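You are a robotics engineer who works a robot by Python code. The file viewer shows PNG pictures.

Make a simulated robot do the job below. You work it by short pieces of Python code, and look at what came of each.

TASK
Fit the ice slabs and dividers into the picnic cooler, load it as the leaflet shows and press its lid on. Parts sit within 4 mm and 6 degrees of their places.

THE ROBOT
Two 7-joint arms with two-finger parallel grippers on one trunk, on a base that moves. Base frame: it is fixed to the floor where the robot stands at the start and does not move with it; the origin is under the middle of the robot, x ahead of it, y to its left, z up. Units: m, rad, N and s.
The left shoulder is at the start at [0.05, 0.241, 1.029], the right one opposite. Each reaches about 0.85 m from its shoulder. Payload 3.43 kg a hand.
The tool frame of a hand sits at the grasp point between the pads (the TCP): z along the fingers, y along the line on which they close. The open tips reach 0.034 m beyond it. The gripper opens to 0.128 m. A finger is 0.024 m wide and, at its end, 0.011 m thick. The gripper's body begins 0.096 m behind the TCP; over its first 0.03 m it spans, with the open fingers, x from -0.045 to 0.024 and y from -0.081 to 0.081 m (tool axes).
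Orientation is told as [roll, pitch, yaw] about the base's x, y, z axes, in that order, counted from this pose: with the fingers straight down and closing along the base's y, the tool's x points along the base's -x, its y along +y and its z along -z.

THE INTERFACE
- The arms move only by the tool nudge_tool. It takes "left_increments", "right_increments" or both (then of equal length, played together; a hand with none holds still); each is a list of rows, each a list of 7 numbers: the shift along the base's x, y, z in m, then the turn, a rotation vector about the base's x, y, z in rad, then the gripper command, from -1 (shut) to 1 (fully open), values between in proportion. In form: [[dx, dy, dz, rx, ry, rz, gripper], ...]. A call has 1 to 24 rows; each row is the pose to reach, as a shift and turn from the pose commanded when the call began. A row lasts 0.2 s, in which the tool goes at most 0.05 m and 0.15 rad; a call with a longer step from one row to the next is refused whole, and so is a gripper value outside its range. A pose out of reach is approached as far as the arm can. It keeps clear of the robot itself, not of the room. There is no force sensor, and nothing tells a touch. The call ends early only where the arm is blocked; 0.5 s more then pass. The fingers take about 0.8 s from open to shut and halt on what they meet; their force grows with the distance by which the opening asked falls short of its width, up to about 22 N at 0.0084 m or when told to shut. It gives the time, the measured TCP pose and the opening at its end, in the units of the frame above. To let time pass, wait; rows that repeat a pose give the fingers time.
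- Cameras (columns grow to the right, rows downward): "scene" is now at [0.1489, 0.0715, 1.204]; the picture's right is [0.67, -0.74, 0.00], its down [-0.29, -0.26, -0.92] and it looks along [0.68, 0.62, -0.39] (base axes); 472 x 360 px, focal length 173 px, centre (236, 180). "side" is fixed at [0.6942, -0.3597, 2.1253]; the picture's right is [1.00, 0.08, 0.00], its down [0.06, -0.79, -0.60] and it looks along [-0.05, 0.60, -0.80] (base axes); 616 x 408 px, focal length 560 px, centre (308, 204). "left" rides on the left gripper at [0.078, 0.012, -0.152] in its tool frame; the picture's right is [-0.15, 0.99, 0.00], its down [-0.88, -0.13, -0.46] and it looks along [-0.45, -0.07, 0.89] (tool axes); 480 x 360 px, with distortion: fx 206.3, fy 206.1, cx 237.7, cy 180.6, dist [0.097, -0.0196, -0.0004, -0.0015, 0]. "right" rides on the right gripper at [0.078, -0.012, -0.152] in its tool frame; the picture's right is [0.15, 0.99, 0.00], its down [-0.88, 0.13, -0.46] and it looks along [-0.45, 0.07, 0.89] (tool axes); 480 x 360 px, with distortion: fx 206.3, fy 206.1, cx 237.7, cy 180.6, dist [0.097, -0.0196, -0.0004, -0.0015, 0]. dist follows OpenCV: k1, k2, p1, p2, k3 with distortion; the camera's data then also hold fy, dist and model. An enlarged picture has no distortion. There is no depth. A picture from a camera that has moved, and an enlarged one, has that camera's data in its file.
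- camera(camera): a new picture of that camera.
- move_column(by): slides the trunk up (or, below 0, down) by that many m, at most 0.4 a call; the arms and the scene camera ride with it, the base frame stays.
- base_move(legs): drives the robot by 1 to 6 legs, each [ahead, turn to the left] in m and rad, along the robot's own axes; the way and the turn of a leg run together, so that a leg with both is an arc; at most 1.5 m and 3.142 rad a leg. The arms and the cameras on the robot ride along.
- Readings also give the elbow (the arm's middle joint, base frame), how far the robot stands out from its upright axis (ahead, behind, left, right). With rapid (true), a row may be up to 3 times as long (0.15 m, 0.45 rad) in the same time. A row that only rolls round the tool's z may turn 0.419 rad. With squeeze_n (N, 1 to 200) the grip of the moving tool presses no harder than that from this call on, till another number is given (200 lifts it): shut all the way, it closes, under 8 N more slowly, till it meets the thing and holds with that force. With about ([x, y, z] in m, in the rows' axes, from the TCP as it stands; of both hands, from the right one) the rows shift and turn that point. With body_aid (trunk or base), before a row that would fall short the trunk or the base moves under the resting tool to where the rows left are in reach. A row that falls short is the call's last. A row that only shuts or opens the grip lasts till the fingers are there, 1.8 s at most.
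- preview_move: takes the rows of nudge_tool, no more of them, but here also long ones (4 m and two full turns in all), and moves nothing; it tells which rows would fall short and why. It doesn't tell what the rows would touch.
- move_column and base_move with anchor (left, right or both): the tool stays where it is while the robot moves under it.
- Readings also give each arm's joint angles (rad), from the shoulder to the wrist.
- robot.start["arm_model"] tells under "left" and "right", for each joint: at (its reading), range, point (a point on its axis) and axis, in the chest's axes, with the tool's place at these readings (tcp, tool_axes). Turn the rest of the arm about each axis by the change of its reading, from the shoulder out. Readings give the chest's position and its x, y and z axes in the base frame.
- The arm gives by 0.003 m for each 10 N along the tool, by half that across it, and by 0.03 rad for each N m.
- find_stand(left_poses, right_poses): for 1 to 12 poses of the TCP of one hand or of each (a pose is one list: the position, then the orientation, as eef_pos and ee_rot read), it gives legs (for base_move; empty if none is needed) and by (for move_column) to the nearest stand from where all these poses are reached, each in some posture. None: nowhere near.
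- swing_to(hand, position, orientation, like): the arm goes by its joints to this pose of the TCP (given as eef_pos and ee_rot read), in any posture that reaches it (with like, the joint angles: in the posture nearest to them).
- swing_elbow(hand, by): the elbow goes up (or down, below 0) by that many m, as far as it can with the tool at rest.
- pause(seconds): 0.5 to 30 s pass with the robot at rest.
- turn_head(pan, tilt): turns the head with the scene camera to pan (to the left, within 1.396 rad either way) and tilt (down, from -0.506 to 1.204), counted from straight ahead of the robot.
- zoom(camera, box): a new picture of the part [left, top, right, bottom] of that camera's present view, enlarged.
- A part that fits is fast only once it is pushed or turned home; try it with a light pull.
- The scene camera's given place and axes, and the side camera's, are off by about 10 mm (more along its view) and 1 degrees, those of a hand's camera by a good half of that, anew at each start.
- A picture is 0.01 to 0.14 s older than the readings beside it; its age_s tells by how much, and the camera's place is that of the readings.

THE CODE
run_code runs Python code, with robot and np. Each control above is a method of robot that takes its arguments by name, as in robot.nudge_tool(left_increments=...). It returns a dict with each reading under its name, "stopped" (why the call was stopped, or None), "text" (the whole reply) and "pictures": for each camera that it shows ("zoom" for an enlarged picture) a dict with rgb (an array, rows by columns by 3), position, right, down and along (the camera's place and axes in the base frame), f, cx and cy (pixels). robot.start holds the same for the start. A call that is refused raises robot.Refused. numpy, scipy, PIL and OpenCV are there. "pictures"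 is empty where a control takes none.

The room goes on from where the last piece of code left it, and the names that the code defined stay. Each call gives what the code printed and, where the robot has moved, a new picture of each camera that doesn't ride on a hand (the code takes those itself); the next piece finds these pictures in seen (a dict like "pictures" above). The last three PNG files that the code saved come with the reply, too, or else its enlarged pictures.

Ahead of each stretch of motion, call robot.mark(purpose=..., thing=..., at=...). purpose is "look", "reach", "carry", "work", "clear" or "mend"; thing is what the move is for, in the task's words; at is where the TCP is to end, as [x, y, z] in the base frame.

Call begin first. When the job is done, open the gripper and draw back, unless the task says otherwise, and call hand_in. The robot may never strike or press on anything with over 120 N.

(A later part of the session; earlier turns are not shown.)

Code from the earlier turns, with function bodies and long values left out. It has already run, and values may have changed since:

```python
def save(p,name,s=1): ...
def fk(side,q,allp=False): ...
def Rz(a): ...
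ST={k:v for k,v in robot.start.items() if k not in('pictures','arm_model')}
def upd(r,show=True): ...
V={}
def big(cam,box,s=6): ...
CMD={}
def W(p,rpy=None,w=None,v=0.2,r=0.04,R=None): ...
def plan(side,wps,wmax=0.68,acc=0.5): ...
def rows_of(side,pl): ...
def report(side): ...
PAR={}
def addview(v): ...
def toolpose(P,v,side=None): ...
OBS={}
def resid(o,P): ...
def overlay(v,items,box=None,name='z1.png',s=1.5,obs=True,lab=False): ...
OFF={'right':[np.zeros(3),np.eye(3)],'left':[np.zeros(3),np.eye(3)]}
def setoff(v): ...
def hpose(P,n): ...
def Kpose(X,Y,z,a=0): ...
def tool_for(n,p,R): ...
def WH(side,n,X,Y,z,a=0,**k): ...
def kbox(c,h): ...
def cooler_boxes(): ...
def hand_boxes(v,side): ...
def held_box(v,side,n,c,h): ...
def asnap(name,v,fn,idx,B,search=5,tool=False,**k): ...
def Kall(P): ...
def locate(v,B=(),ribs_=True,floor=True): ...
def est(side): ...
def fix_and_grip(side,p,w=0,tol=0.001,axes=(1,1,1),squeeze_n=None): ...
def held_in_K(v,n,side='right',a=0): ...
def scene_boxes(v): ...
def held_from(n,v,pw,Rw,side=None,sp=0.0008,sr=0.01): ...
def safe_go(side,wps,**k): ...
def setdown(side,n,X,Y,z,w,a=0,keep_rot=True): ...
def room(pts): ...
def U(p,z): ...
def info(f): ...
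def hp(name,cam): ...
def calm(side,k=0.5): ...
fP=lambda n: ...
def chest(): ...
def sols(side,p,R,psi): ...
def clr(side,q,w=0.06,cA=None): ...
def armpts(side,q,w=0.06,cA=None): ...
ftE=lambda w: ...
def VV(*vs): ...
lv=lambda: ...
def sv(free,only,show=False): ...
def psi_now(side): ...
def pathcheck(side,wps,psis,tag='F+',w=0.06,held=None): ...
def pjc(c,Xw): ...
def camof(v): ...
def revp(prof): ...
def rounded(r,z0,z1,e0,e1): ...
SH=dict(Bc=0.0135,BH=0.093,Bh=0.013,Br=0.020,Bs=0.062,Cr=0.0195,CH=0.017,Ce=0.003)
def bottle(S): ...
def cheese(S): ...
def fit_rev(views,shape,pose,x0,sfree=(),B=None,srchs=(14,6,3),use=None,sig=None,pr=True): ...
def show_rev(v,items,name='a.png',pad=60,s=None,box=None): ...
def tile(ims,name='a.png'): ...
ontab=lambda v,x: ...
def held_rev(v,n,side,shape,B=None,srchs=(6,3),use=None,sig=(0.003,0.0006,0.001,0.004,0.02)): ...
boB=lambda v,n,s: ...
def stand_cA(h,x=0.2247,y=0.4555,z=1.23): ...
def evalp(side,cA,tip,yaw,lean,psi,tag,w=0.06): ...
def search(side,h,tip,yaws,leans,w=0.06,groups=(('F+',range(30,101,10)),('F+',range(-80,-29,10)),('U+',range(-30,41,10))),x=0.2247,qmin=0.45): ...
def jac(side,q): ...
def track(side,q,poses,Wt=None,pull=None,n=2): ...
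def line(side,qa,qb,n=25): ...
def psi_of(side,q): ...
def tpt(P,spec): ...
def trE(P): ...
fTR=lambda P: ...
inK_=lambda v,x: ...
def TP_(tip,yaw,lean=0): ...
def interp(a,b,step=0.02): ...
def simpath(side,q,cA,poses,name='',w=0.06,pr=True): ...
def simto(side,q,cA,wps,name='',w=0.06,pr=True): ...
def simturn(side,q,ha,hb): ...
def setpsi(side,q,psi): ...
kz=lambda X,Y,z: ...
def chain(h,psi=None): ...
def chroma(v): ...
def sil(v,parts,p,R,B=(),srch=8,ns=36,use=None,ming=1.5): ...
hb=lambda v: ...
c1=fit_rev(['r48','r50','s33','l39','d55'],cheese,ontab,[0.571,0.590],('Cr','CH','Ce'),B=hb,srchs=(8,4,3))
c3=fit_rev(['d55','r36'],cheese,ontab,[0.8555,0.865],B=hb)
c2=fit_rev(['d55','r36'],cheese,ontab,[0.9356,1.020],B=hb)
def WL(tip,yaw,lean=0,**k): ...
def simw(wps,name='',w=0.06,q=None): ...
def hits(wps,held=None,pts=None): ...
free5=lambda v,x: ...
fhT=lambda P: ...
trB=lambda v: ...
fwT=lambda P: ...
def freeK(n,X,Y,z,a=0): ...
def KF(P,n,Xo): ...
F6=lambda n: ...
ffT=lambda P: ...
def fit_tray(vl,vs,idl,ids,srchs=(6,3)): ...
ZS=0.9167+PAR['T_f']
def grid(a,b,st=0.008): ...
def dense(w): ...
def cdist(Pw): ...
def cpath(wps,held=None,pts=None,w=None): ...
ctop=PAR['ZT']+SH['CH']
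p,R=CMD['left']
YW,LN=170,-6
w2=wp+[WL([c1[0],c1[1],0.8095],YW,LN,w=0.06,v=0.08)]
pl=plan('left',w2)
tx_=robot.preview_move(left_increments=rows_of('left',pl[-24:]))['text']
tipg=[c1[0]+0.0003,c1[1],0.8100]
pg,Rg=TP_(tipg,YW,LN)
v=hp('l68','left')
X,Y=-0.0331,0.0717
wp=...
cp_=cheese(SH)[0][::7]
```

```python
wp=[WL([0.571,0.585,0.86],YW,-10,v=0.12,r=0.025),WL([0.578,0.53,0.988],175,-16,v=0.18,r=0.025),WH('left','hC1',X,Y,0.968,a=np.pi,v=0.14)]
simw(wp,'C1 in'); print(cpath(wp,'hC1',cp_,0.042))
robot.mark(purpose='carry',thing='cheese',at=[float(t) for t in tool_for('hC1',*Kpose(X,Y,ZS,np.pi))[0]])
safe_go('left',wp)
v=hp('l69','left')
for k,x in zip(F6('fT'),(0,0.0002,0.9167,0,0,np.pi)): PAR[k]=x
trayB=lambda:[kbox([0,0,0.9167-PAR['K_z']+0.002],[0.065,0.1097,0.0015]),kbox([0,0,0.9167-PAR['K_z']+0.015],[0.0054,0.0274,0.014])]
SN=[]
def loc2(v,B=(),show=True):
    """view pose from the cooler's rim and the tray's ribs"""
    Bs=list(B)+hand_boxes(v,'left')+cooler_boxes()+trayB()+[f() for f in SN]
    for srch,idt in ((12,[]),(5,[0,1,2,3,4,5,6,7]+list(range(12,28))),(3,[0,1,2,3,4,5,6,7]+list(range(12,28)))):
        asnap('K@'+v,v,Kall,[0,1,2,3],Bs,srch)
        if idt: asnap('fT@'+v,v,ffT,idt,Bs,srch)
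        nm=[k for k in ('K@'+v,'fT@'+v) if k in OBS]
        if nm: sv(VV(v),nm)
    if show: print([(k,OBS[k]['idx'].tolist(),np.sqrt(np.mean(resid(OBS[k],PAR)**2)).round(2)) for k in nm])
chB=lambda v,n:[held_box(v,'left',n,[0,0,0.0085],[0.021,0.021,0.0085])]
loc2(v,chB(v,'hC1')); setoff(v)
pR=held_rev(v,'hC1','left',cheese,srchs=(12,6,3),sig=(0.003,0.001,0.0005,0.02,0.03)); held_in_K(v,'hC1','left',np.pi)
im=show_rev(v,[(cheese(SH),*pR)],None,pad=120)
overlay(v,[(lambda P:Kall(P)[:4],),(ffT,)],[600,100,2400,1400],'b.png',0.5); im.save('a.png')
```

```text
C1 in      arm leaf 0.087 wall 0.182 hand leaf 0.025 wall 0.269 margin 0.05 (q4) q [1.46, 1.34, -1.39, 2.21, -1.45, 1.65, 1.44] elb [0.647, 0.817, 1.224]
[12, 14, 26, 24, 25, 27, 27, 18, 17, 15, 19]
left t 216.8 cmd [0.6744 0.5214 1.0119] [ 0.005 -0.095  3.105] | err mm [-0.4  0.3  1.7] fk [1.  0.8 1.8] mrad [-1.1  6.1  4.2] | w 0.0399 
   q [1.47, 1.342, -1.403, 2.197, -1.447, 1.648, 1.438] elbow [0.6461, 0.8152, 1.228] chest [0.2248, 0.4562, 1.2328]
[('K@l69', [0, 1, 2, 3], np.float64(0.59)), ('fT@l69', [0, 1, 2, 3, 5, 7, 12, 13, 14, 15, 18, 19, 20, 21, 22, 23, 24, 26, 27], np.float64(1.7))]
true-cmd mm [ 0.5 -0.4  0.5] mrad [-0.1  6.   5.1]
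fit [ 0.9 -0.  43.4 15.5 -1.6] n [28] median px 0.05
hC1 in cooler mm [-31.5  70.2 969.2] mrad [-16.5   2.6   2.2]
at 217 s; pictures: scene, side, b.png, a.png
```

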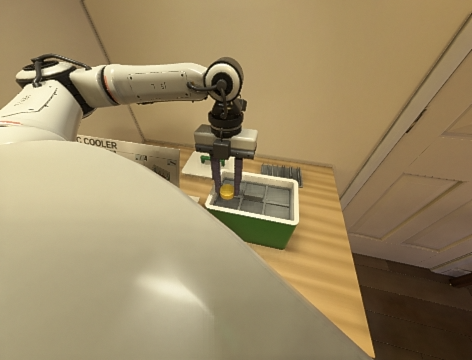

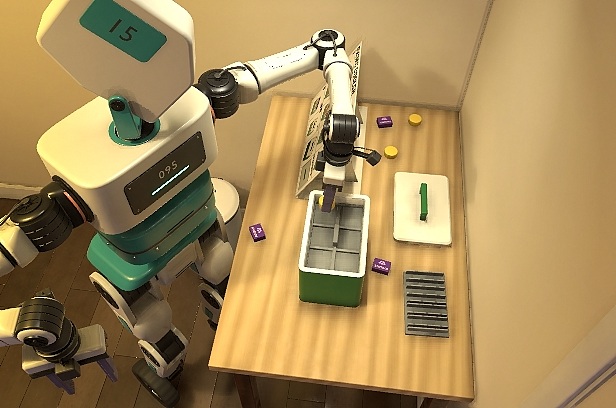

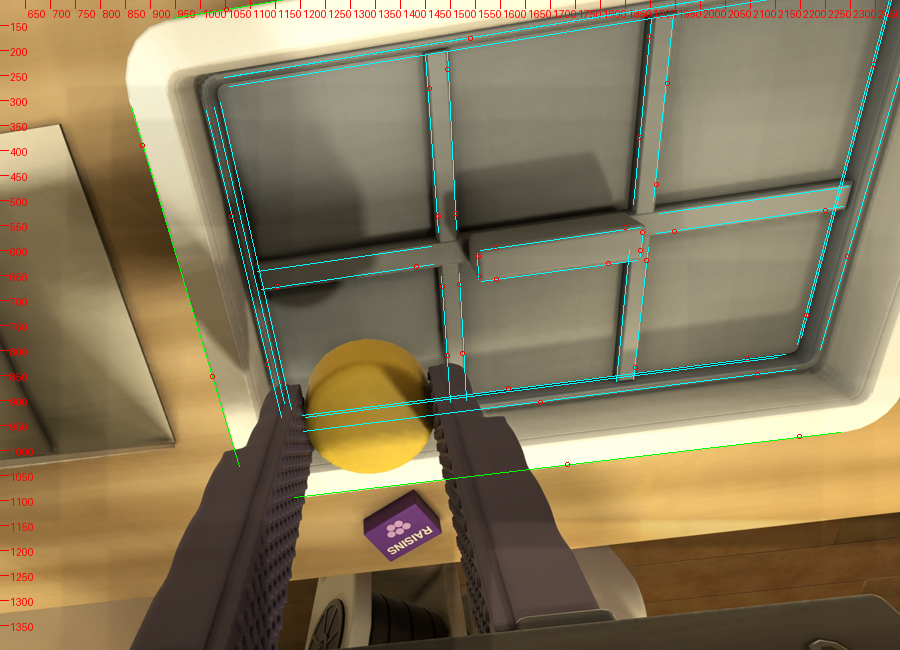

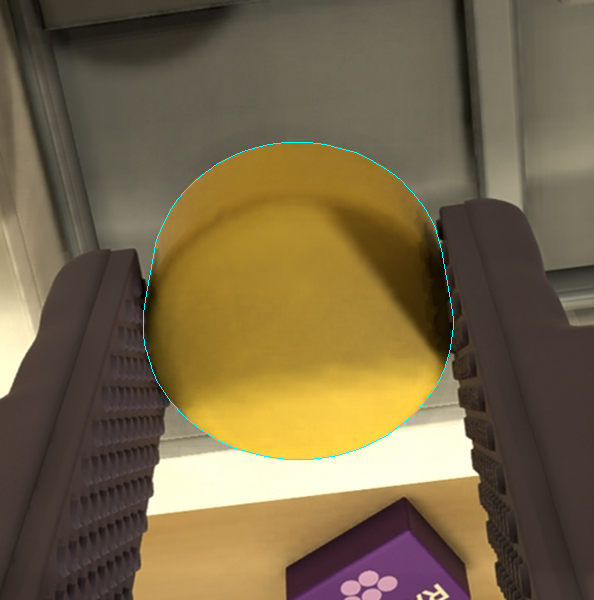

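```python
PAR['hC1_rx']*=0.5
def place_cheese(n,X,Y,a,vname,w=0.048):
    calm('left')
    wp=[WH('left',n,X,Y,ZS+0.003,a=a,v=0.09)]; print('cooler gap',cpath(wp,w=0.041))
    safe_go('left',wp)
    v=hp(vname,'left'); loc2(v,chB(v,n)); setoff(v)
    keep={k:PAR[k] for k in F6(n)}
    pR=held_rev(v,n,'left',cheese,B=lambda v:scene_boxes(v)+trayB(),srchs=(8,3),sig=(0.002,0.001,0.0002,0.002,0.002)); held_in_K(v,n,'left',a)
    K_=(pR[0]-Kpose(0,0,0)[0])@Kpose(0,0,0)[1]
    return v,K_,show_rev(v,[(cheese(SH),*pR)],None,pad=300)
onTray=lambda v,x:(Kpose(x[0],x[1],ZS)[0],np.eye(3))
v,K_,im=place_cheese('hC1',X,Y,np.pi,'l70')
ims=[im]
if np.hypot(K_[0]-X,K_[1]-Y)<0.004 and 0<K_[2]-ZS<0.007:
    setdown('left','hC1',X,Y,ZS+0.0002,0.048,a=np.pi)
    v=hp('l71','left'); loc2(v,chB(v,'hC1'))
    pc1=fit_rev([v],cheese,onTray,[X,Y],B=lambda v:scene_boxes(v)+trayB()); ims.append(show_rev(v,[(cheese(SH),*onTray(v,pc1))],None,pad=300))
tile(ims)
```

```text
cooler gap [16, 8, 7, 7]
left t 218.0 cmd [0.6728 0.5228 0.9671] [-0.004 -0.092  3.104] | err mm [ 0.2 -1.1 -0.4] fk [ 0. -0.  1.] mrad [2.1 4.6 6.2] | w 0.0399 
   q [1.37, 1.337, -1.459, 2.206, -1.564, 1.548, 1.443] elbow [0.6462, 0.8155, 1.2154] chest [0.225, 0.4559, 1.2328]
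[('K@l70', [0, 1, 3], np.float64(0.87)), ('fT@l70', [0, 1, 2, 3, 5, 6, 12, 13, 14, 15, 19, 20, 21, 22, 23, 24, 25, 26, 27], np.float64(1.71))]
true-cmd mm [-0.7 -1.1 -0.6] mrad [1.4 4.9 6.7]
fit [ 2.3  0.1 40.3  7.9 -1.8] n [28] median px 0.29
hC1 in cooler mm [-32.5  71.1 926.2] mrad [ 1.3 -0.9  1.6]
left t 219.1 cmd [0.6723 0.5234 0.9616] [-0.004 -0.092  3.104] | err mm [-1.2 -0.9  1.4] fk [-0.  -0.1  1.7] mrad [0.1 4.7 6.4] | w 0.048 
   q [1.36, 1.339, -1.466, 2.206, -1.574, 1.534, 1.44] elbow [0.647, 0.8154, 1.2146] chest [0.2249, 0.4561, 1.2327]
[('K@l71', [0, 3], np.float64(0.98)), ('fT@l71', [0, 3, 5, 6, 7, 12, 13, 14, 17, 18, 19, 21, 26], np.float64(1.45))]
fit [-34.7  72. ] n [36] median px 1.25
at 219 s; pictures: scene, side, a.png
```

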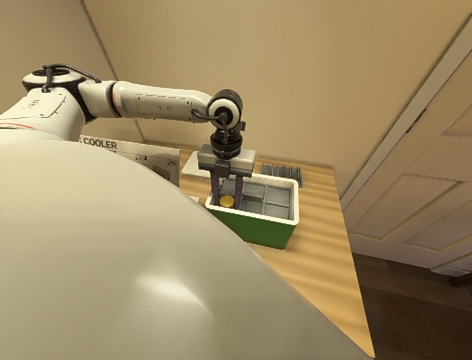

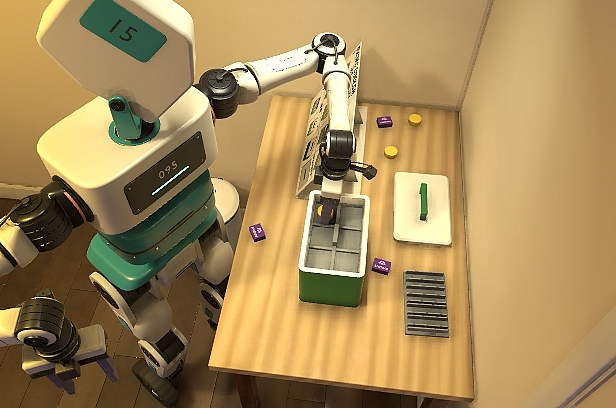

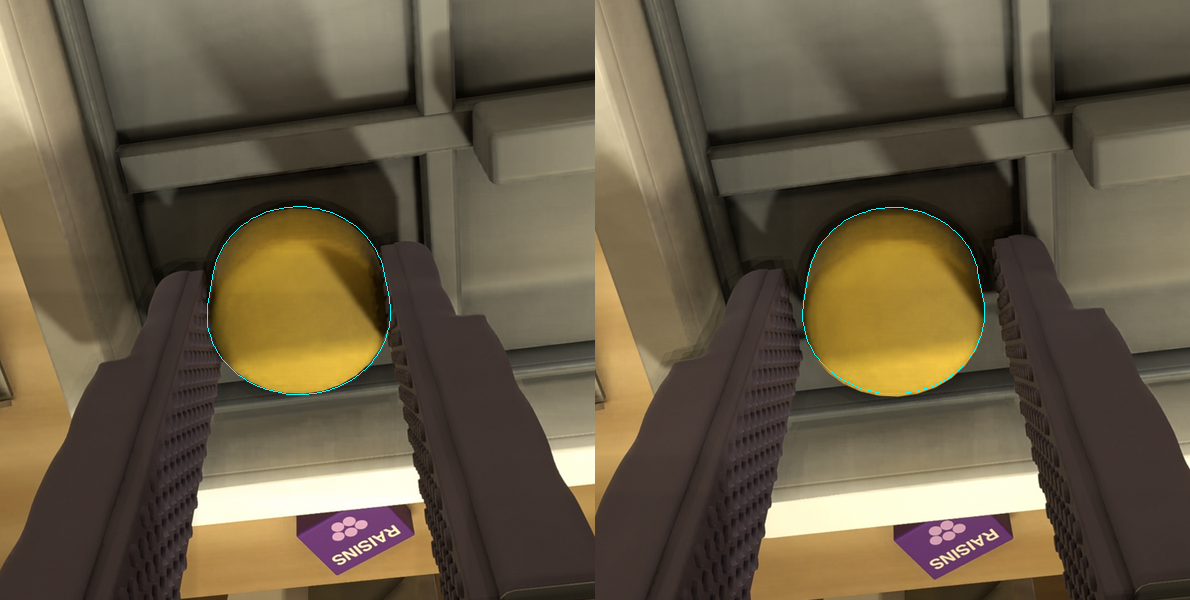

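```python
SN.append(lambda: kbox([-0.034,0.072,ZS-PAR['K_z']+0.0085],[0.02,0.02,0.0085]))
q0=np.array(ST['left_joint angles']); cA=chest()
def trygrasp(tip,yw,ln,via,q=None,w=0.06):
    q=q0 if q is None else q; c,A=cA; p,R=fk('left',q)[:2]; cur=(A@p+c,A@R)
    wps=[(cur[0]+[0,0,0.06],cur[1]),TP_(via,(yw+178)/2,ln/2),TP_([tip[0],tip[1]-0.01,0.90],yw,ln),TP_(tip,yw,ln)]
    qe=simto('left',q,cA,wps,pr=False); o=clr('left',qe,w,cA); p,R=TP_(tip,yw,ln); l_,w_=room(dense(w)@R.T+p)
    print(yw,ln,'arm',o['arm_leaf'],o['arm_wall'],'hand',l_.min().round(3),w_.min().round(3),qe.round(2).tolist())
for yw,ln in [(100,-5),(100,-10),(120,-5),(120,-10),(135,-5),(135,-10),(160,-5),(160,-10),(178,0),(178,-5),(225,5),(250,5),(250,10),(270,10),(225,10)]:
    trygrasp([c3[0],c3[1],0.8112],yw,ln,[0.86,0.63,1.0])
```

```text
100 -5 arm 0.036 0.164 hand 0.062 0.134 [1.18, 1.56, -1.73, 1.18, -1.43, 1.1, -1.19]
100 -10 arm 0.036 0.159 hand 0.064 0.131 [1.17, 1.54, -1.71, 1.21, -1.55, 1.14, -1.09]
120 -5 arm 0.038 0.157 hand 0.063 0.131 [1.17, 1.54, -1.71, 1.12, -1.4, 1.13, -0.88]
120 -10 arm 0.04 0.144 hand 0.07 0.122 [1.15, 1.49, -1.68, 1.1, -1.49, 1.21, -0.82]
135 -5 arm 0.04 0.152 hand 0.07 0.124 [1.16, 1.52, -1.71, 1.08, -1.37, 1.15, -0.65]
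135 -10 arm 0.041 0.135 hand 0.081 0.11 [1.14, 1.45, -1.66, 1.02, -1.44, 1.24, -0.62]
160 -5 arm 0.041 0.147 hand 0.089 0.1 [1.15, 1.5, -1.7, 1.02, -1.31, 1.18, -0.28]
160 -10 arm 0.043 0.124 hand 0.101 0.082 [1.11, 1.41, -1.64, 0.89, -1.34, 1.29, -0.31]
178 0 arm 0.035 0.169 hand 0.081 0.116 [1.19, 1.58, -1.77, 1.13, -1.3, 1.06, 0.05]
178 -5 arm 0.041 0.146 hand 0.093 0.097 [1.14, 1.5, -1.7, 0.99, -1.27, 1.18, -0.01]
225 5 arm 0.029 0.163 hand 0.052 0.136 [1.22, 1.63, -1.79, 1.27, -1.45, 0.99, 1.02]
250 5 arm 0.033 0.167 hand 0.056 0.139 [1.21, 1.6, -1.76, 1.24, -1.46, 1.04, 1.46]
250 10 arm 0.028 0.166 hand 0.055 0.144 [1.21, 1.61, -1.76, 1.33, -1.61, 1.04, 1.61]
270 10 arm 0.033 0.167 hand 0.066 0.138 [1.19, 1.56, -1.73, 1.25, -1.58, 1.11, 1.91]
225 10 arm 0.021 0.157 hand 0.046 0.147 [1.23, 1.67, -1.8, 1.39, -1.61, 0.94, 1.17]
at 219 s; pictures: none, as the robot has not moved
```

```python
print('psi now',psi_of('left',q0))
def chain2(q):
    S=lambda q,n,*w:simto('left',q,cA,list(w),n)
    q=S(q,'C3',TP_(kz(-.033,.072,0.99),178,-5),TP_([0.85,0.64,0.99],178,-5),TP_([0.857,0.858,0.90],178,-5),TP_([0.857,0.868,0.811],178,-5))
    q=S(q,'C3 in',TP_([0.857,0.858,0.90],178,-5),TP_([0.85,0.64,0.99],178,-5),TP_(kz(-.033,-.072,0.99),178,-5),TP_(kz(-.033,-.072,0.932),178,-5))
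    q=S(q,'C2',TP_(kz(-.033,-.072,0.99),178,-5),TP_([0.88,0.64,0.99],130,-15),TP_([0.925,0.99,0.88],70,-28),TP_([0.9367,1.0214,0.812],70,-28))
    q=S(q,'C2 in',TP_([0.925,0.99,0.88],70,-28),TP_([0.88,0.64,0.99],120,-20),TP_(kz(-.033,0,0.99),178,-26),TP_(kz(-.033,0,0.933),178,-28))
    q=S(q,'R3',TP_(kz(-.033,0,0.99),178,-24),TP_([0.87,0.64,0.99],130,-15),TP_([0.845,0.985,0.88],103,-15),TP_([0.8357,1.0013,0.812],103,-15))
    q=S(q,'R3 in',TP_([0.845,0.985,0.88],103,-15),TP_([0.87,0.64,0.99],130,-15),TP_(kz(.033,0,0.99),178,-15),TP_(kz(.033,0,0.932),178,-15))
    q=S(q,'R2',TP_(kz(.033,0,0.99),178,-15),TP_([0.8306,0.4475,0.99],167,-10),TP_([0.8306,0.4475,0.812],167,-10))
    q=S(q,'R2 in',TP_([0.8306,0.4475,0.99],167,-10),TP_(kz(.033,-.072,0.99),88,-10),TP_(kz(.033,-.072,0.932),88,-10))
    q=S(q,'R1',TP_(kz(.033,-.072,0.99),88,-10),TP_([0.55,0.48,0.99],117,-20),TP_([0.478,0.527,0.812],117,-20))
    q=S(q,'R1 in',TP_([0.55,0.48,0.99],117,-20),TP_(kz(.033,.072,0.99),88,-20),TP_(kz(.033,.072,0.932),88,-20))
chain2(q0)
for ps in (74,64):
    q=setpsi('left',q0,ps); print(ps,q.round(2),clr('left',q)['elb']); chain2(q)
```

```text
psi now 90.0
C3         arm leaf 0.041 wall 0.145 hand leaf 0.050 wall 0.096 margin 0.27 (q6) q [1.14, 1.5, -1.7, 0.99, -1.27, 1.18, -0.01] elb [0.611, 0.856, 1.213]
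C3 in      arm leaf 0.052 wall 0.145 hand leaf 0.073 wall 0.096 margin 0.27 (q6) q [1.4, 0.84, -1.47, 1.94, -1.6, 1.58, 1.67] elb [0.708, 0.678, 1.198]
C2         arm leaf 0.024 wall 0.091 hand leaf 0.080 wall 0.066 margin 0.11 (q6) q [1.07, 1.35, -1.8, 0.65, -1.56, 0.87, -1.83] elb [0.636, 0.827, 1.186]
C2 in      arm leaf 0.035 wall 0.089 hand leaf 0.080 wall 0.074 margin 0.01 (q6) q [1.33, 1.0, -1.45, 1.7, -1.24, 1.66, 1.27] elb [0.694, 0.729, 1.192]
R3         arm leaf 0.027 wall 0.101 hand leaf 0.025 wall 0.065 margin 0.07 (q6) q [1.15, 1.56, -1.85, 0.9, -1.39, 1.07, -1.37] elb [0.596, 0.869, 1.218]
R3 in      arm leaf 0.039 wall 0.101 hand leaf 0.031 wall 0.069 margin 0.09 (q6) q [1.37, 1.0, -1.42, 1.67, -1.43, 1.64, 1.24] elb [0.696, 0.727, 1.199]
R2         arm leaf 0.030 wall 0.135 hand leaf 0.135 wall 0.090 margin 0.21 (q6) q [1.22, 0.79, -1.49, 1.16, -1.61, 1.45, 0.74] elb [0.701, 0.669, 1.155]
R2 in      arm leaf 0.038 wall 0.135 hand leaf 0.168 wall 0.090 margin 0.16 (q6) q [1.44, 0.68, -1.5, 1.66, -1.68, 1.74, -0.02] elb [0.713, 0.63, 1.202]
R1         arm leaf 0.006 wall 0.278 hand leaf 0.138 wall 0.250 margin 0.11 (q6) q [1.09, 0.82, -1.8, 2.35, -1.91, 1.57, 1.11] elb [0.688, 0.687, 1.124]
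R1 in      arm leaf 0.013 wall 0.278 hand leaf 0.132 wall 0.250 margin 0.02 (q6) q [1.41, 1.0, -1.53, 1.9, -1.71, 1.86, -0.09] elb [0.696, 0.726, 1.205]
74 [ 2.2   1.25 -2.41  2.21 -1.45  1.29  1.43] [0.651 0.806 1.286]
C3         arm leaf 0.052 wall 0.145 hand leaf 0.050 wall 0.096 margin -0.16 (q3) q [1.96, 1.43, -2.72, 0.99, -1.04, 1.08, -0.06] elb [0.624, 0.844, 1.236]
C3 in      arm leaf 0.059 wall 0.145 hand leaf 0.073 wall 0.096 margin -0.16 (q3) q [2.08, 0.66, -2.33, 1.94, -1.21, 1.05, 1.58] elb [0.693, 0.642, 1.344]
C2         arm leaf 0.038 wall 0.091 hand leaf 0.080 wall 0.066 margin -0.13 (q3) q [1.48, 1.27, -2.61, 0.65, -1.13, 0.73, -1.87] elb [0.654, 0.808, 1.206]
C2 in      arm leaf 0.049 wall 0.089 hand leaf 0.080 wall 0.074 margin -0.23 (q3) q [2.07, 0.81, -2.49, 1.7, -0.77, 1.24, 1.0] elb [0.695, 0.685, 1.325]
R3         arm leaf 0.006 wall 0.101 hand leaf 0.025 wall 0.065 margin -0.40 (q3) q [2.72, 1.79, -2.96, 0.9, -1.85, 1.29, -1.39] elb [0.571, 0.879, 1.167]
R3 in      arm leaf 0.021 wall 0.101 hand leaf 0.031 wall 0.069 margin -0.28 (q3) q [2.11, 0.81, -2.48, 1.67, -0.95, 1.18, 1.06] elb [0.691, 0.687, 1.333]
R2         arm leaf 0.127 wall 0.135 hand leaf 0.135 wall 0.090 margin 0.09 (q3) q [1.7, 0.64, -2.42, 1.16, -0.97, 1.07, 0.63] elb [0.714, 0.623, 1.25]
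R2 in      arm leaf 0.138 wall 0.135 hand leaf 0.168 wall 0.090 margin 0.14 (q3) q [1.99, 0.53, -2.28, 1.66, -1.23, 1.26, -0.08] elb [0.697, 0.597, 1.332]
R1         arm leaf 0.188 wall 0.278 hand leaf 0.138 wall 0.250 margin -0.01 (q3) q [1.81, 0.37, -2.58, 2.35, -1.67, 0.83, 1.28] elb [0.699, 0.544, 1.286]
R1 in      arm leaf 0.187 wall 0.278 hand leaf 0.132 wall 0.250 margin 0.01 (q3) q [2.14, 0.78, -2.48, 1.9, -1.36, 1.35, -0.11] elb [0.689, 0.681, 1.342]
64 [ 2.42  1.12 -2.7   2.21 -1.37  1.13  1.4 ] [0.65  0.789 1.329]
C3         arm leaf 0.016 wall 0.145 hand leaf 0.050 wall 0.096 margin -0.72 (q3) q [3.11, 1.79, -3.29, 0.99, -1.66, 1.39, 0.02] elb [0.591, 0.863, 1.161]
C3 in      arm leaf 0.032 wall 0.145 hand leaf 0.073 wall 0.096 margin -0.68 (q3) q [2.16, 0.59, -2.45, 1.94, -1.12, 0.96, 1.53] elb [0.684, 0.628, 1.368]
C2         arm leaf 0.039 wall 0.091 hand leaf 0.080 wall 0.066 margin -0.26 (q3) q [1.5, 1.25, -2.67, 0.65, -1.08, 0.72, -1.88] elb [0.656, 0.805, 1.207]
C2 in      arm leaf 0.051 wall 0.089 hand leaf 0.080 wall 0.074 margin -0.41 (q3) q [2.13, 0.74, -2.6, 1.7, -0.68, 1.18, 0.94] elb [0.691, 0.671, 1.342]
R3         arm leaf -0.004 wall 0.101 hand leaf 0.025 wall 0.065 margin -0.35 (q3) q [2.81, 1.89, -2.84, 0.9, -2.05, 1.39, -1.43] elb [0.564, 0.875, 1.14]
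R3 in      arm leaf 0.010 wall 0.101 hand leaf 0.031 wall 0.069 margin -0.44 (q3) q [2.19, 0.7, -2.66, 1.67, -0.8, 1.08, 0.97] elb [0.684, 0.666, 1.36]
R2         arm leaf 0.143 wall 0.135 hand leaf 0.135 wall 0.090 margin -0.09 (q3) q [1.75, 0.58, -2.57, 1.16, -0.83, 1.01, 0.57] elb [0.712, 0.607, 1.264]
R2 in      arm leaf 0.153 wall 0.135 hand leaf 0.168 wall 0.090 margin -0.02 (q3) q [2.06, 0.47, -2.4, 1.66, -1.13, 1.17, -0.12] elb [0.687, 0.583, 1.354]
R1         arm leaf 0.226 wall 0.278 hand leaf 0.138 wall 0.250 margin -0.15 (q3) q [1.92, 0.16, -2.72, 2.35, -1.6, 0.59, 1.3] elb [0.67, 0.492, 1.322]
R1 in      arm leaf 0.201 wall 0.278 hand leaf 0.132 wall 0.250 margin -0.13 (q3) q [2.22, 0.68, -2.63, 1.9, -1.26, 1.23, -0.15] elb [0.681, 0.66, 1.37]
at 219 s; pictures: none, as the robot has not moved
```

```python
YW,LN=178,-5
p,R=CMD['left']; OFF['left']=[np.zeros(3),np.eye(3)]
wp=[W(p+[0,0,0.058],R=R,w=0.048,v=0.14,r=0.025),WL([0.85,0.63,0.985],YW,LN,w=0.06,v=0.24,r=0.08),WL([c3[0],c3[1]-0.012,0.89],YW,LN,w=0.06,v=0.24,r=0.04),WL([c3[0],c3[1],ctop+0.012],YW,LN,w=0.06,v=0.12)]
simw(wp,'C3'); print(cpath(wp)); print([np.round(r[0]+0.034*r[1][:,2],3).tolist() for r in plan('left',wp)])
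robot.mark(purpose='reach',thing='cheese',at=[float(t) for t in TP_([c3[0],c3[1],0.8105],YW,LN)[0]])
assert min(cpath(wp))>=2
safe_go('left',wp)
v=hp('l72','left')
cc=fit_rev([v],cheese,ontab,c3,B=hb); setoff(v)
V['d72']=big('side',[290,20,470,200]); addview('d72'); save(V['d72'],'b.png',0.7)
show_rev(v,[(cheese(SH),*ontab(v,cc)),(cheese(SH),*ontab(v,c2))],box=[0,0,2703,1500],s=0.45)
```

```text
C3         arm leaf 0.052 wall 0.145 hand leaf 0.053 wall 0.096 margin 0.30 (q4) q [1.17, 1.53, -1.67, 1.02, -1.31, 1.23, 0.01] elb [0.605, 0.862, 1.218]
[3, 5, 27, 29, 29, 29, 41, 74, 110, 143, 172, 199, 212, 215, 217, 218]
[[0.669, 0.524, 0.937], [0.669, 0.524, 0.962], [0.68, 0.53, 0.984], [0.715, 0.55, 0.986], [0.754, 0.574, 0.985], [0.793, 0.597, 0.985], [0.826, 0.628, 0.98], [0.846, 0.667, 0.968], [0.852, 0.709, 0.952], [0.854, 0.751, 0.934], [0.855, 0.794, 0.916], [0.856, 0.833, 0.899], [0.857, 0.854, 0.881], [0.857, 0.862, 0.86], [0.857, 0.867, 0.838], [0.857, 0.868, 0.829]]
left t 222.8 cmd [0.86   0.8682 0.8627] [ 0.    -0.087  3.107] | err mm [-0.4 -0.6  1.2] fk [-1.2 -1.2  0.6] mrad [-1.  -0.2  2.4] | w 0.0602 
   q [1.115, 1.532, -1.6, 1.03, -1.319, 1.237, 0.019] elbow [0.6053, 0.8598, 1.2192] chest [0.2237, 0.4557, 1.231]
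fit [856.7 868. ] n [36] median px 0.4
true-cmd mm [-0.4 -0.6  1.2] mrad [-1.  -0.2  2.4]
at 223 s; pictures: scene, side, b.png, a.png
```

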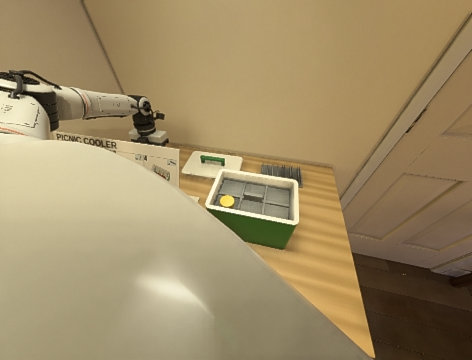

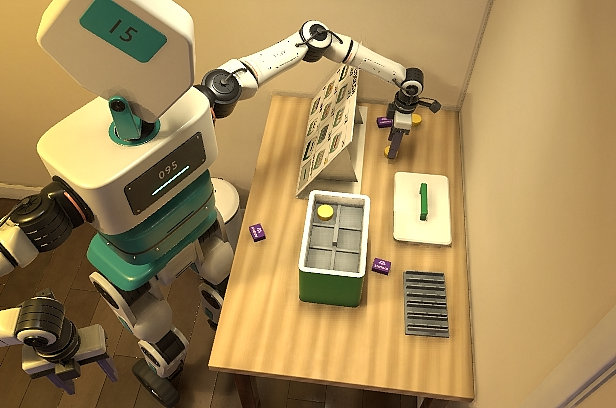

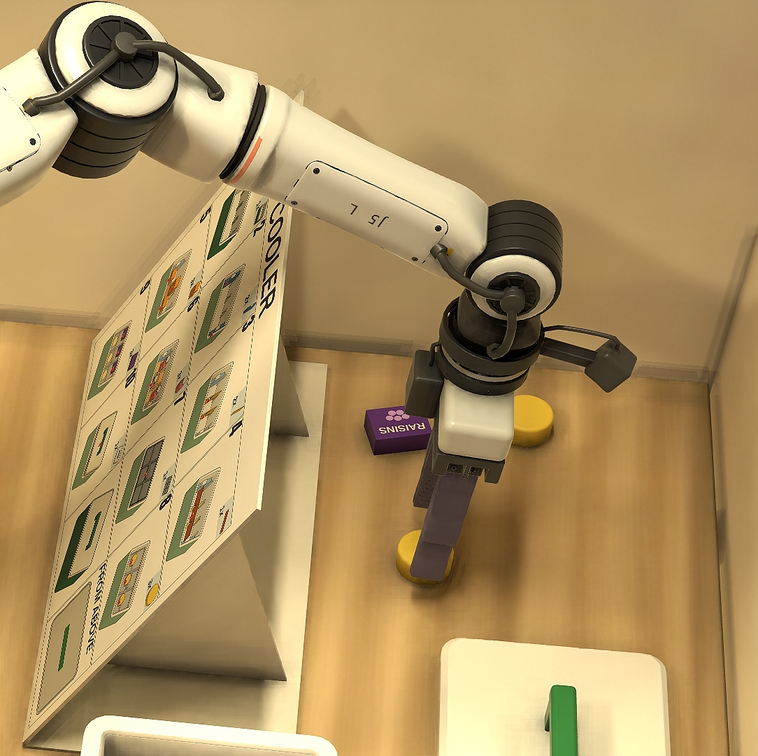

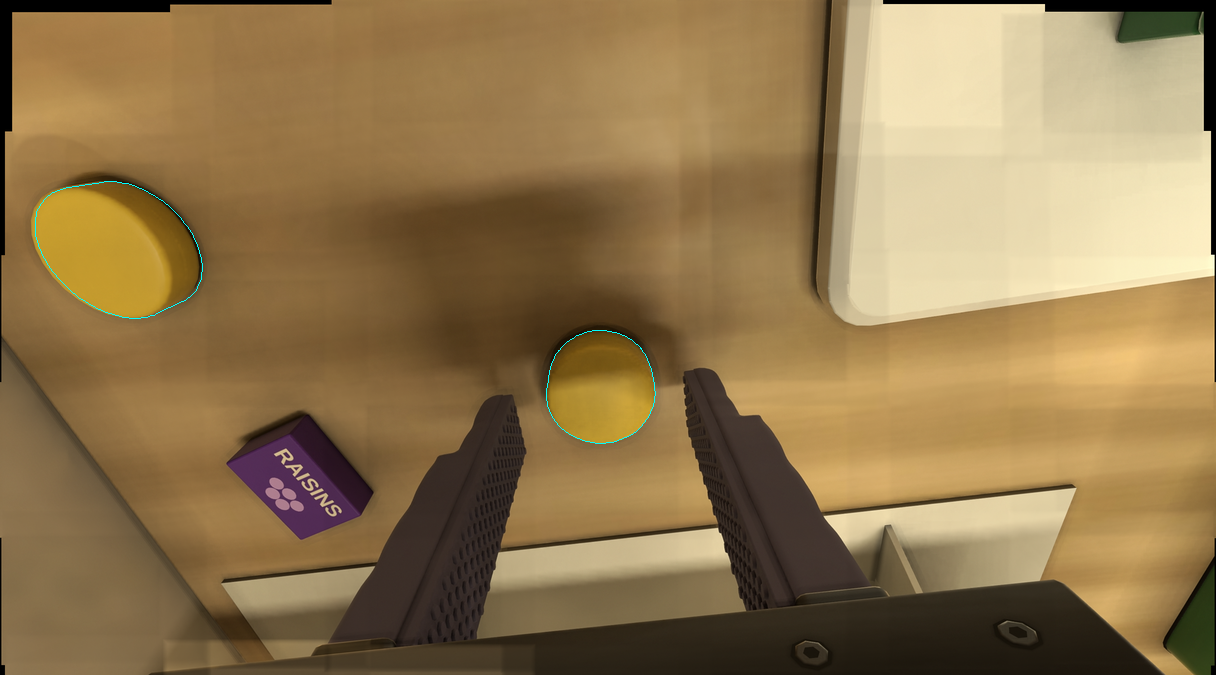

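```python
def pick_cheese(n,cc,yw,ln,z,vname):
    calm('left')
    tipg=[cc[0],cc[1],z]; pg,Rg=TP_(tipg,yw,ln)
    wp=[WL(tipg,yw,ln,w=0.06,v=0.06)]; simw(wp,'down')
    safe_go('left',wp)
    fix_and_grip('left',pg,0,tol=0.0015,squeeze_n=10)
    v=hp(vname,'left')
    cc=fit_rev([v],cheese,ontab,cc,B=hb)
    held_from(n,v,np.array([cc[0],cc[1],PAR['ZT']]),Rz(np.radians(yw))); print(hpose(PAR,n)[0], 'tip',est('left')[0]+0.034*est('left')[1][:,2])
    return cc,show_rev(v,[(cheese(SH),*ontab(v,cc))],None,pad=150)
cc,im1=pick_cheese('hC3',cc,YW,LN,0.8100,'l73')
assert 0.037<ST['left_width']<0.044
X,Y=-0.0331,-0.0717
calm('left',0)
wp=[WL([cc[0],cc[1]-0.004,0.89],YW,LN,v=0.16,r=0.04),WL([0.845,0.62,0.995],YW,LN,v=0.24,r=0.08),WH('left','hC3',X,Y,0.968,a=np.pi,v=0.22)]
simw(wp,'C3 in'); g_=cpath(wp,'hC3',cp_,0.042); print(g_); assert min(g_)>12
robot.mark(purpose='carry',thing='cheese',at=[float(t) for t in tool_for('hC3',*Kpose(X,Y,ZS,np.pi))[0]])
safe_go('left',wp)
q0=np.array(ST['left_joint angles']); ps0=psi_of('left',q0)
for ps in (ps0,ps0-8,ps0-14): q=setpsi('left',q0,ps); print(ps,q.round(2),clr('left',q)['elb'])
im1.save('a.png')
```

```text
down       arm leaf 0.038 wall 0.146 hand leaf 0.087 wall 0.097 margin 0.78 (q6) q [1.08, 1.49, -1.63, 0.98, -1.28, 1.19, -0.01] elb [0.61, 0.855, 1.209]
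left t 223.9 cmd [0.8597 0.8681 0.8431] [-0.001 -0.088  3.104] | err mm [-0.4 -0.   1.6] fk [-1.  -0.4  0.5] mrad [-2.  -0.5  4.8] | w 0.0602 
   q [1.072, 1.499, -1.621, 0.991, -1.279, 1.185, -0.002] elbow [0.6086, 0.854, 1.2099] chest [0.2237, 0.4557, 1.231]
left over mm [ 0.6 -0.  -0.4]
left t 225.4 cmd [0.8597 0.8681 0.8431] [-0.001 -0.088  3.104] | err mm [-0.4 -0.3  1.4] fk [-0.9 -0.3  0.4] mrad [-2.  -0.5  4.8] | w 0.0401 
   q [1.072, 1.499, -1.621, 0.991, -1.279, 1.185, -0.002] elbow [0.6086, 0.854, 1.2099] chest [0.2238, 0.4557, 1.231]
fit [856.1 868. ] n [28] median px 0.48
[0.0007 0.     0.0447] tip [0.8562 0.8679 0.8103]
C3 in      arm leaf 0.044 wall 0.146 hand leaf 0.071 wall 0.097 margin 0.25 (q6) q [1.43, 0.83, -1.34, 1.94, -1.53, 1.71, 1.68] elb [0.708, 0.675, 1.204]
[217, 217, 216, 201, 173, 149, 114, 78, 49, 27, 24, 21, 22, 38, 37, 22, 18]
left t 229.3 cmd [0.6673 0.379  1.0128] [ 0.    -0.087  3.105] | err mm [ 0.7 -0.7  0.9] fk [ 0.4 -0.6  0.5] mrad [1.1 2.7 3.9] | w 0.0401 
   q [1.417, 0.827, -1.328, 1.943, -1.531, 1.719, 1.688] elbow [0.7095, 0.674, 1.2046] chest [0.2255, 0.4555, 1.2318]
99.0 [ 1.42  0.83 -1.33  1.94 -1.53  1.72  1.69] [0.71  0.674 1.203]
91.0 [ 1.59  0.84 -1.54  1.94 -1.45  1.6   1.68] [0.711 0.677 1.236]
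85.0 [ 1.72  0.84 -1.69  1.94 -1.4   1.51  1.67] [0.709 0.677 1.261]
at 229 s; pictures: scene, side, a.png
```

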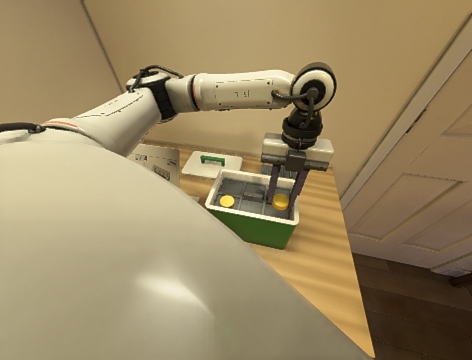

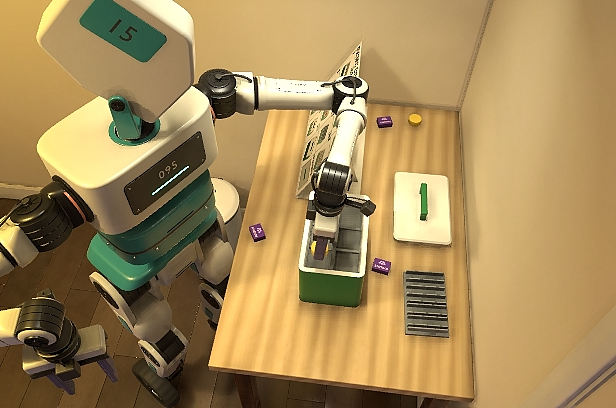

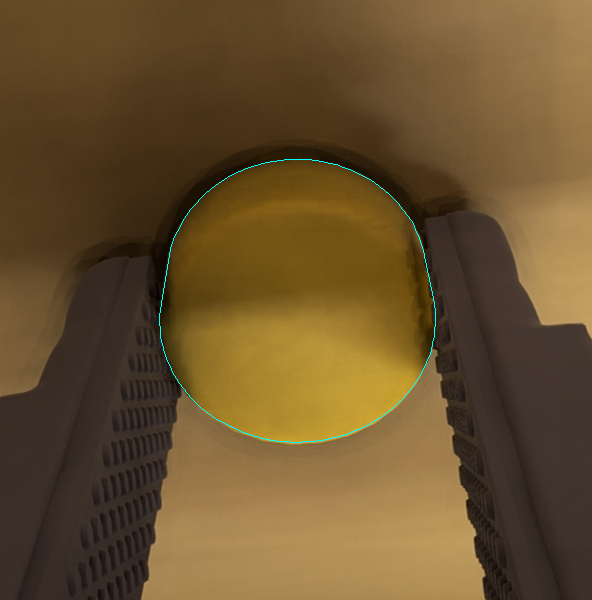

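```python
def chain3(q):
    S=lambda q,n,*w:simto('left',q,cA,list(w),n)
    q=S(q,'C2',TP_(kz(-.033,-.072,0.99),178,-5),TP_([0.88,0.64,0.99],130,-15),TP_([0.925,0.99,0.88],70,-28),TP_([0.9367,1.0214,0.812],70,-28))
    q=S(q,'C2 in',TP_([0.925,0.99,0.88],70,-28),TP_([0.88,0.64,0.99],120,-20),TP_(kz(-.033,0,0.99),178,-26),TP_(kz(-.033,0,0.933),178,-28))
    q=S(q,'R3',TP_(kz(-.033,0,0.99),178,-24),TP_([0.87,0.64,0.99],130,-15),TP_([0.845,0.985,0.88],103,-15),TP_([0.8357,1.0013,0.812],103,-15))
    q=S(q,'R3 in',TP_([0.845,0.985,0.88],103,-15),TP_([0.87,0.64,0.99],130,-15),TP_(kz(.033,0,0.99),178,-15),TP_(kz(.033,0,0.932),178,-15))
    q=S(q,'R2',TP_(kz(.033,0,0.99),178,-15),TP_([0.8306,0.4475,0.99],167,-10),TP_([0.8306,0.4475,0.812],167,-10))
    q=S(q,'R2 in',TP_([0.8306,0.4475,0.99],167,-10),TP_(kz(.033,-.072,0.99),88,-10),TP_(kz(.033,-.072,0.932),88,-10))
    q=S(q,'R1',TP_(kz(.033,-.072,0.99),88,-10),TP_([0.55,0.48,0.99],117,-20),TP_([0.478,0.527,0.812],117,-20))
for ps in (82,76):
    q=setpsi('left',q0,ps); print(ps,q.round(2),clr('left',q)['elb']); chain3(q)
r=robot.swing_elbow(hand='left',by=0.08); upd(r); print(r['stopped']); report('left')
print(psi_of('left',np.array(ST['left_joint angles'])))
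```

```text
82 [ 1.78  0.83 -1.77  1.94 -1.37  1.47  1.66] [0.708 0.677 1.274]
C2         arm leaf 0.031 wall 0.091 hand leaf 0.080 wall 0.066 margin 0.21 (q6) q [1.28, 1.32, -2.18, 0.65, -1.39, 0.81, -1.83] elb [0.643, 0.82, 1.196]
C2 in      arm leaf 0.041 wall 0.089 hand leaf 0.080 wall 0.074 margin 0.15 (q6) q [1.66, 0.99, -1.89, 1.7, -1.08, 1.49, 1.2] elb [0.699, 0.722, 1.243]
R3         arm leaf 0.028 wall 0.101 hand leaf 0.025 wall 0.065 margin 0.20 (q6) q [1.58, 1.56, -2.3, 0.9, -1.38, 1.06, -1.37] elb [0.597, 0.868, 1.22]
R3 in      arm leaf 0.038 wall 0.101 hand leaf 0.031 wall 0.069 margin 0.23 (q6) q [1.71, 0.98, -1.89, 1.67, -1.26, 1.45, 1.2] elb [0.699, 0.721, 1.253]
R2         arm leaf 0.072 wall 0.135 hand leaf 0.135 wall 0.090 margin 0.39 (q6) q [1.46, 0.77, -1.92, 1.16, -1.35, 1.28, 0.73] elb [0.711, 0.657, 1.199]
R2 in      arm leaf 0.082 wall 0.135 hand leaf 0.168 wall 0.090 margin 0.36 (q6) q [1.7, 0.66, -1.85, 1.66, -1.49, 1.53, -0.02] elb [0.713, 0.623, 1.259]
R1         arm leaf 0.062 wall 0.278 hand leaf 0.138 wall 0.250 margin 0.13 (q4) q [1.43, 0.71, -2.16, 2.35, -1.81, 1.3, 1.19] elb [0.711, 0.643, 1.187]
76 [ 1.9   0.81 -1.92  1.94 -1.31  1.38  1.64] [0.704 0.674 1.299]
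C2         arm leaf 0.033 wall 0.091 hand leaf 0.080 wall 0.066 margin 0.23 (q3) q [1.36, 1.31, -2.32, 0.65, -1.31, 0.78, -1.84] elb [0.646, 0.816, 1.199]
C2 in      arm leaf 0.043 wall 0.089 hand leaf 0.080 wall 0.074 margin 0.20 (q3) q [1.79, 0.95, -2.07, 1.7, -1.01, 1.42, 1.15] elb [0.699, 0.715, 1.266]
R3         arm leaf 0.028 wall 0.101 hand leaf 0.025 wall 0.065 margin 0.05 (q3) q [1.79, 1.55, -2.52, 0.9, -1.37, 1.05, -1.38] elb [0.598, 0.868, 1.221]
R3 in      arm leaf 0.037 wall 0.101 hand leaf 0.031 wall 0.069 margin 0.11 (q3) q [1.86, 0.94, -2.1, 1.67, -1.17, 1.37, 1.17] elb [0.698, 0.714, 1.279]
R2         arm leaf 0.091 wall 0.135 hand leaf 0.135 wall 0.090 margin 0.47 (q6) q [1.55, 0.74, -2.1, 1.16, -1.23, 1.2, 0.7] elb [0.713, 0.647, 1.218]
R2 in      arm leaf 0.101 wall 0.135 hand leaf 0.168 wall 0.090 margin 0.45 (q6) q [1.8, 0.63, -2.0, 1.66, -1.41, 1.44, -0.03] elb [0.71, 0.617, 1.285]
R1         arm leaf 0.099 wall 0.278 hand leaf 0.138 wall 0.250 margin 0.13 (q4) q [1.57, 0.62, -2.31, 2.35, -1.77, 1.16, 1.22] elb [0.714, 0.615, 1.219]
clock: 230.4
left_eef_pos: [0.6678, 0.3784, 1.0136]
left_ee_rot: [-0.001, -0.09, 3.109]
left_width: 0.0401
left_joint angles: [1.84, 0.824, -1.841, 1.943, -1.335, 1.433, 1.649]
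left_elbow: [0.7072, 0.6753, 1.2846]
right_eef_pos: [0.2536, -0.0103, 1.0816]
right_ee_rot: [0.001, 0.001, -1.179]
right_width: 0.0695
right_joint angles: [1.824, 1.578, -1.471, 2.309, -1.33, 1.827, -1.81]
right_elbow: [-0.0366, -0.0367, 1.2359]
trunk travel left (down, up): [-0.403, -0.002]
robot x, y, heading: [0.2253, 0.4568, -0.611]
stands out: [0.514, 0.28, 0.521, 0.614]
chest position: [0.2235, 0.4544, 1.2302]
chest axes: [[0.8202, -0.5721, 0.0001], [0.5721, 0.8202, 0.0001], [-0.0002, -0.0001, 1.0]]
head pan, tilt: [0.799, 0.798]
None
left t 230.4 cmd [0.6673 0.379  1.0128] [ 0.    -0.087  3.105] | err mm [ 0.5 -0.6  0.8] fk [-1.6 -1.4  0.8] mrad [1.1 2.7 3.9] | w 0.0401 
   q [1.84, 0.824, -1.841, 1.943, -1.335, 1.433, 1.649] elbow [0.7072, 0.6753, 1.2846] chest [0.2235, 0.4544, 1.2302]
79.0
at 230 s; pictures: scene, side
```

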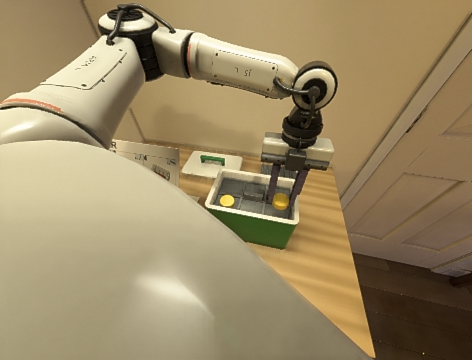

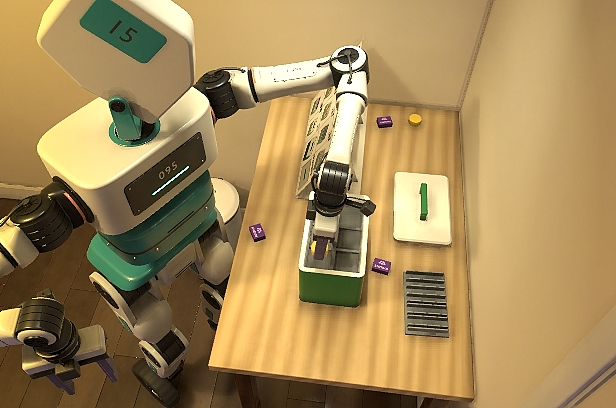

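```python
v=hp('l74','left'); loc2(v,chB(v,'hC3')); setoff(v)
pR=held_rev(v,'hC3','left',cheese,srchs=(12,6,3),sig=(0.003,0.001,0.0005,0.01,0.02)); held_in_K(v,'hC3','left',np.pi)
pc1=fit_rev([v],cheese,onTray,[-0.034,0.072],B=lambda v:scene_boxes(v)+trayB())
im0=show_rev(v,[(cheese(SH),*pR),(cheese(SH),*onTray(v,pc1))],None,pad=150)
def lower_snack(n,X,Y,a,vname,Bf,w=0.041,dz=0.003):
    calm('left')
    wp=[WH('left',n,X,Y,ZS+dz,a=a,v=0.09)]; g_=cpath(wp,w=w); print('cooler gap',g_); assert min(g_)>=2
    safe_go('left',wp)
    v=hp(vname,'left'); loc2(v,Bf(v,n)); setoff(v); held_in_K(v,n,'left',a)
    tp,tR=toolpose(PAR,v,'left'); hp_,hR=hpose(PAR,n); pR=(tp+tR@hp_,tR@hR)
    return v,(pR[0]-Kpose(0,0,0)[0])@Kpose(0,0,0)[1],pR
v,K_,pR=lower_snack('hC3',X,Y,np.pi,'l75',chB)
tile([im0,show_rev(v,[(cheese(SH),*pR)],None,pad=200)])
```

```text
[('K@l74', [0, 1, 2, 3], np.float64(1.1)), ('fT@l74', [1, 2, 3, 4, 5, 6, 7, 12, 13, 14, 15, 17, 20, 21, 22, 24, 25, 26, 27], np.float64(1.57))]
true-cmd mm [-0.6 -1.4 -0.8] mrad [4.3 3.1 5. ]
fit [ 0.8 -0.1 43.9 -2.5 -7.3] n [28] median px 0.09
hC3 in cooler mm [-34.2 -73.  968.2] mrad [ 7.7 10.8  2.6]
fit [-34.8  73.5] n [36] median px 0.71
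cooler gap [17, 8, 8, 8]
left t 232.2 cmd [0.6678 0.3801 0.9686] [ 0.008 -0.076  3.102] | err mm [ 0.5 -1.8  0.7] fk [-1.  -2.6 -0.3] mrad [-0.2  3.5  5.2] | w 0.0401 
   q [1.751, 0.822, -1.88, 1.95, -1.44, 1.347, 1.662] elbow [0.7085, 0.6728, 1.2654] chest [0.2237, 0.4545, 1.2303]
[('K@l75', [0, 1, 2, 3], np.float64(1.08)), ('fT@l75', [1, 2, 3, 5, 6, 7, 12, 13, 17, 20, 21, 22, 25, 26, 27], np.float64(1.53))]
true-cmd mm [ 0.2 -1.7 -1.3] mrad [2.1 3.6 6.4]
hC3 in cooler mm [-32.4 -72.6 923.4] mrad [-2.2  0.4  1.4]
at 232 s; pictures: scene, side, a.png
```

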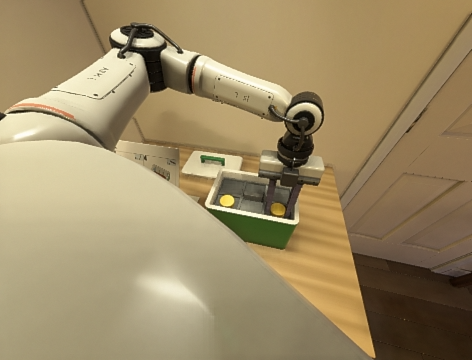

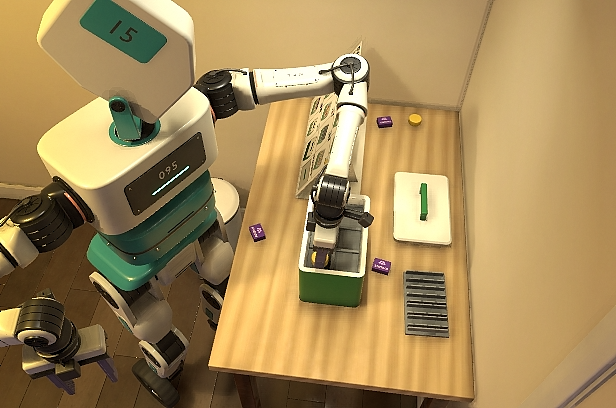

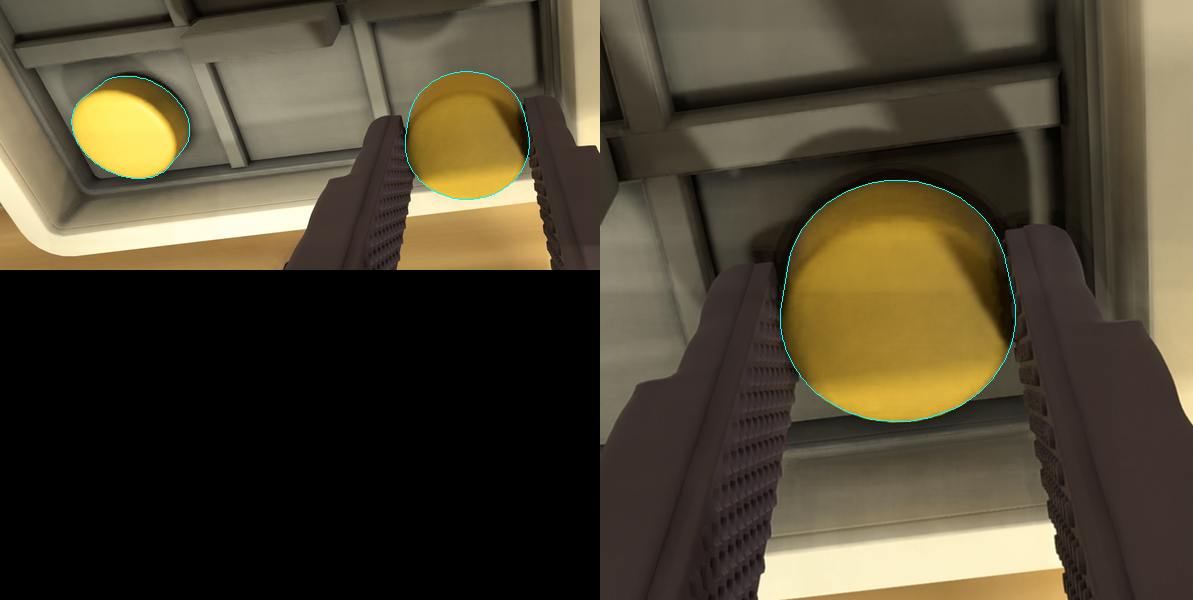

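```python
setdown('left','hC3',X,Y,ZS+0.0008,0.048,a=np.pi)
v=hp('l76','left'); loc2(v,chB(v,'hC3'))
V['s76']=big('scene',[190,150,320,260]); addview('s76'); locate('s76',hand_boxes(v,'left')+trayB(),False,False)
free3=lambda v,x:(Kpose(x[0],x[1],x[2])[0],np.eye(3))
Bv=lambda vv:cooler_boxes()+hand_boxes('l76','left')+trayB()
p1=fit_rev(['l74','s76','l71'],cheese,free3,[-0.034,0.072,ZS],B=lambda vv:cooler_boxes()+hand_boxes(vv if vv[0]=='l' else 'l76','left')+trayB())
p3=fit_rev(['l76','s76'],cheese,free3,[X,Y,ZS],B=Bv)
tile([show_rev('s76',[(cheese(SH),*free3(v,p1)),(cheese(SH),*free3(v,p3))],None,pad=100),show_rev(v,[(cheese(SH),*free3(v,p3))],None,pad=200)])
```

```text
left t 233.1 cmd [0.6671 0.381  0.9664] [ 0.008 -0.076  3.102] | err mm [-0.8 -1.1 -1. ] fk [-1.7 -1.5 -0.7] mrad [-0.2  3.5  5.2] | w 0.0483 
   q [1.747, 0.826, -1.883, 1.958, -1.447, 1.344, 1.667] elbow [0.7075, 0.674, 1.2641] chest [0.2237, 0.4545, 1.2303]
[('K@l76', [0, 1, 2, 3], np.float64(1.21)), ('fT@l76', [1, 2, 3, 5, 6, 7, 12, 13, 17, 20, 21, 22, 25, 26, 27], np.float64(1.6))]
cooler edges [0, 1, 2, 3] rms 0.4
fit [-33.7  71.7 923. ] n [36, 27, 36] median px 1.0
fit [-32.9 -71.4 923.2] n [36, 28] median px 0.94
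at 233 s; pictures: scene, side, a.png
```

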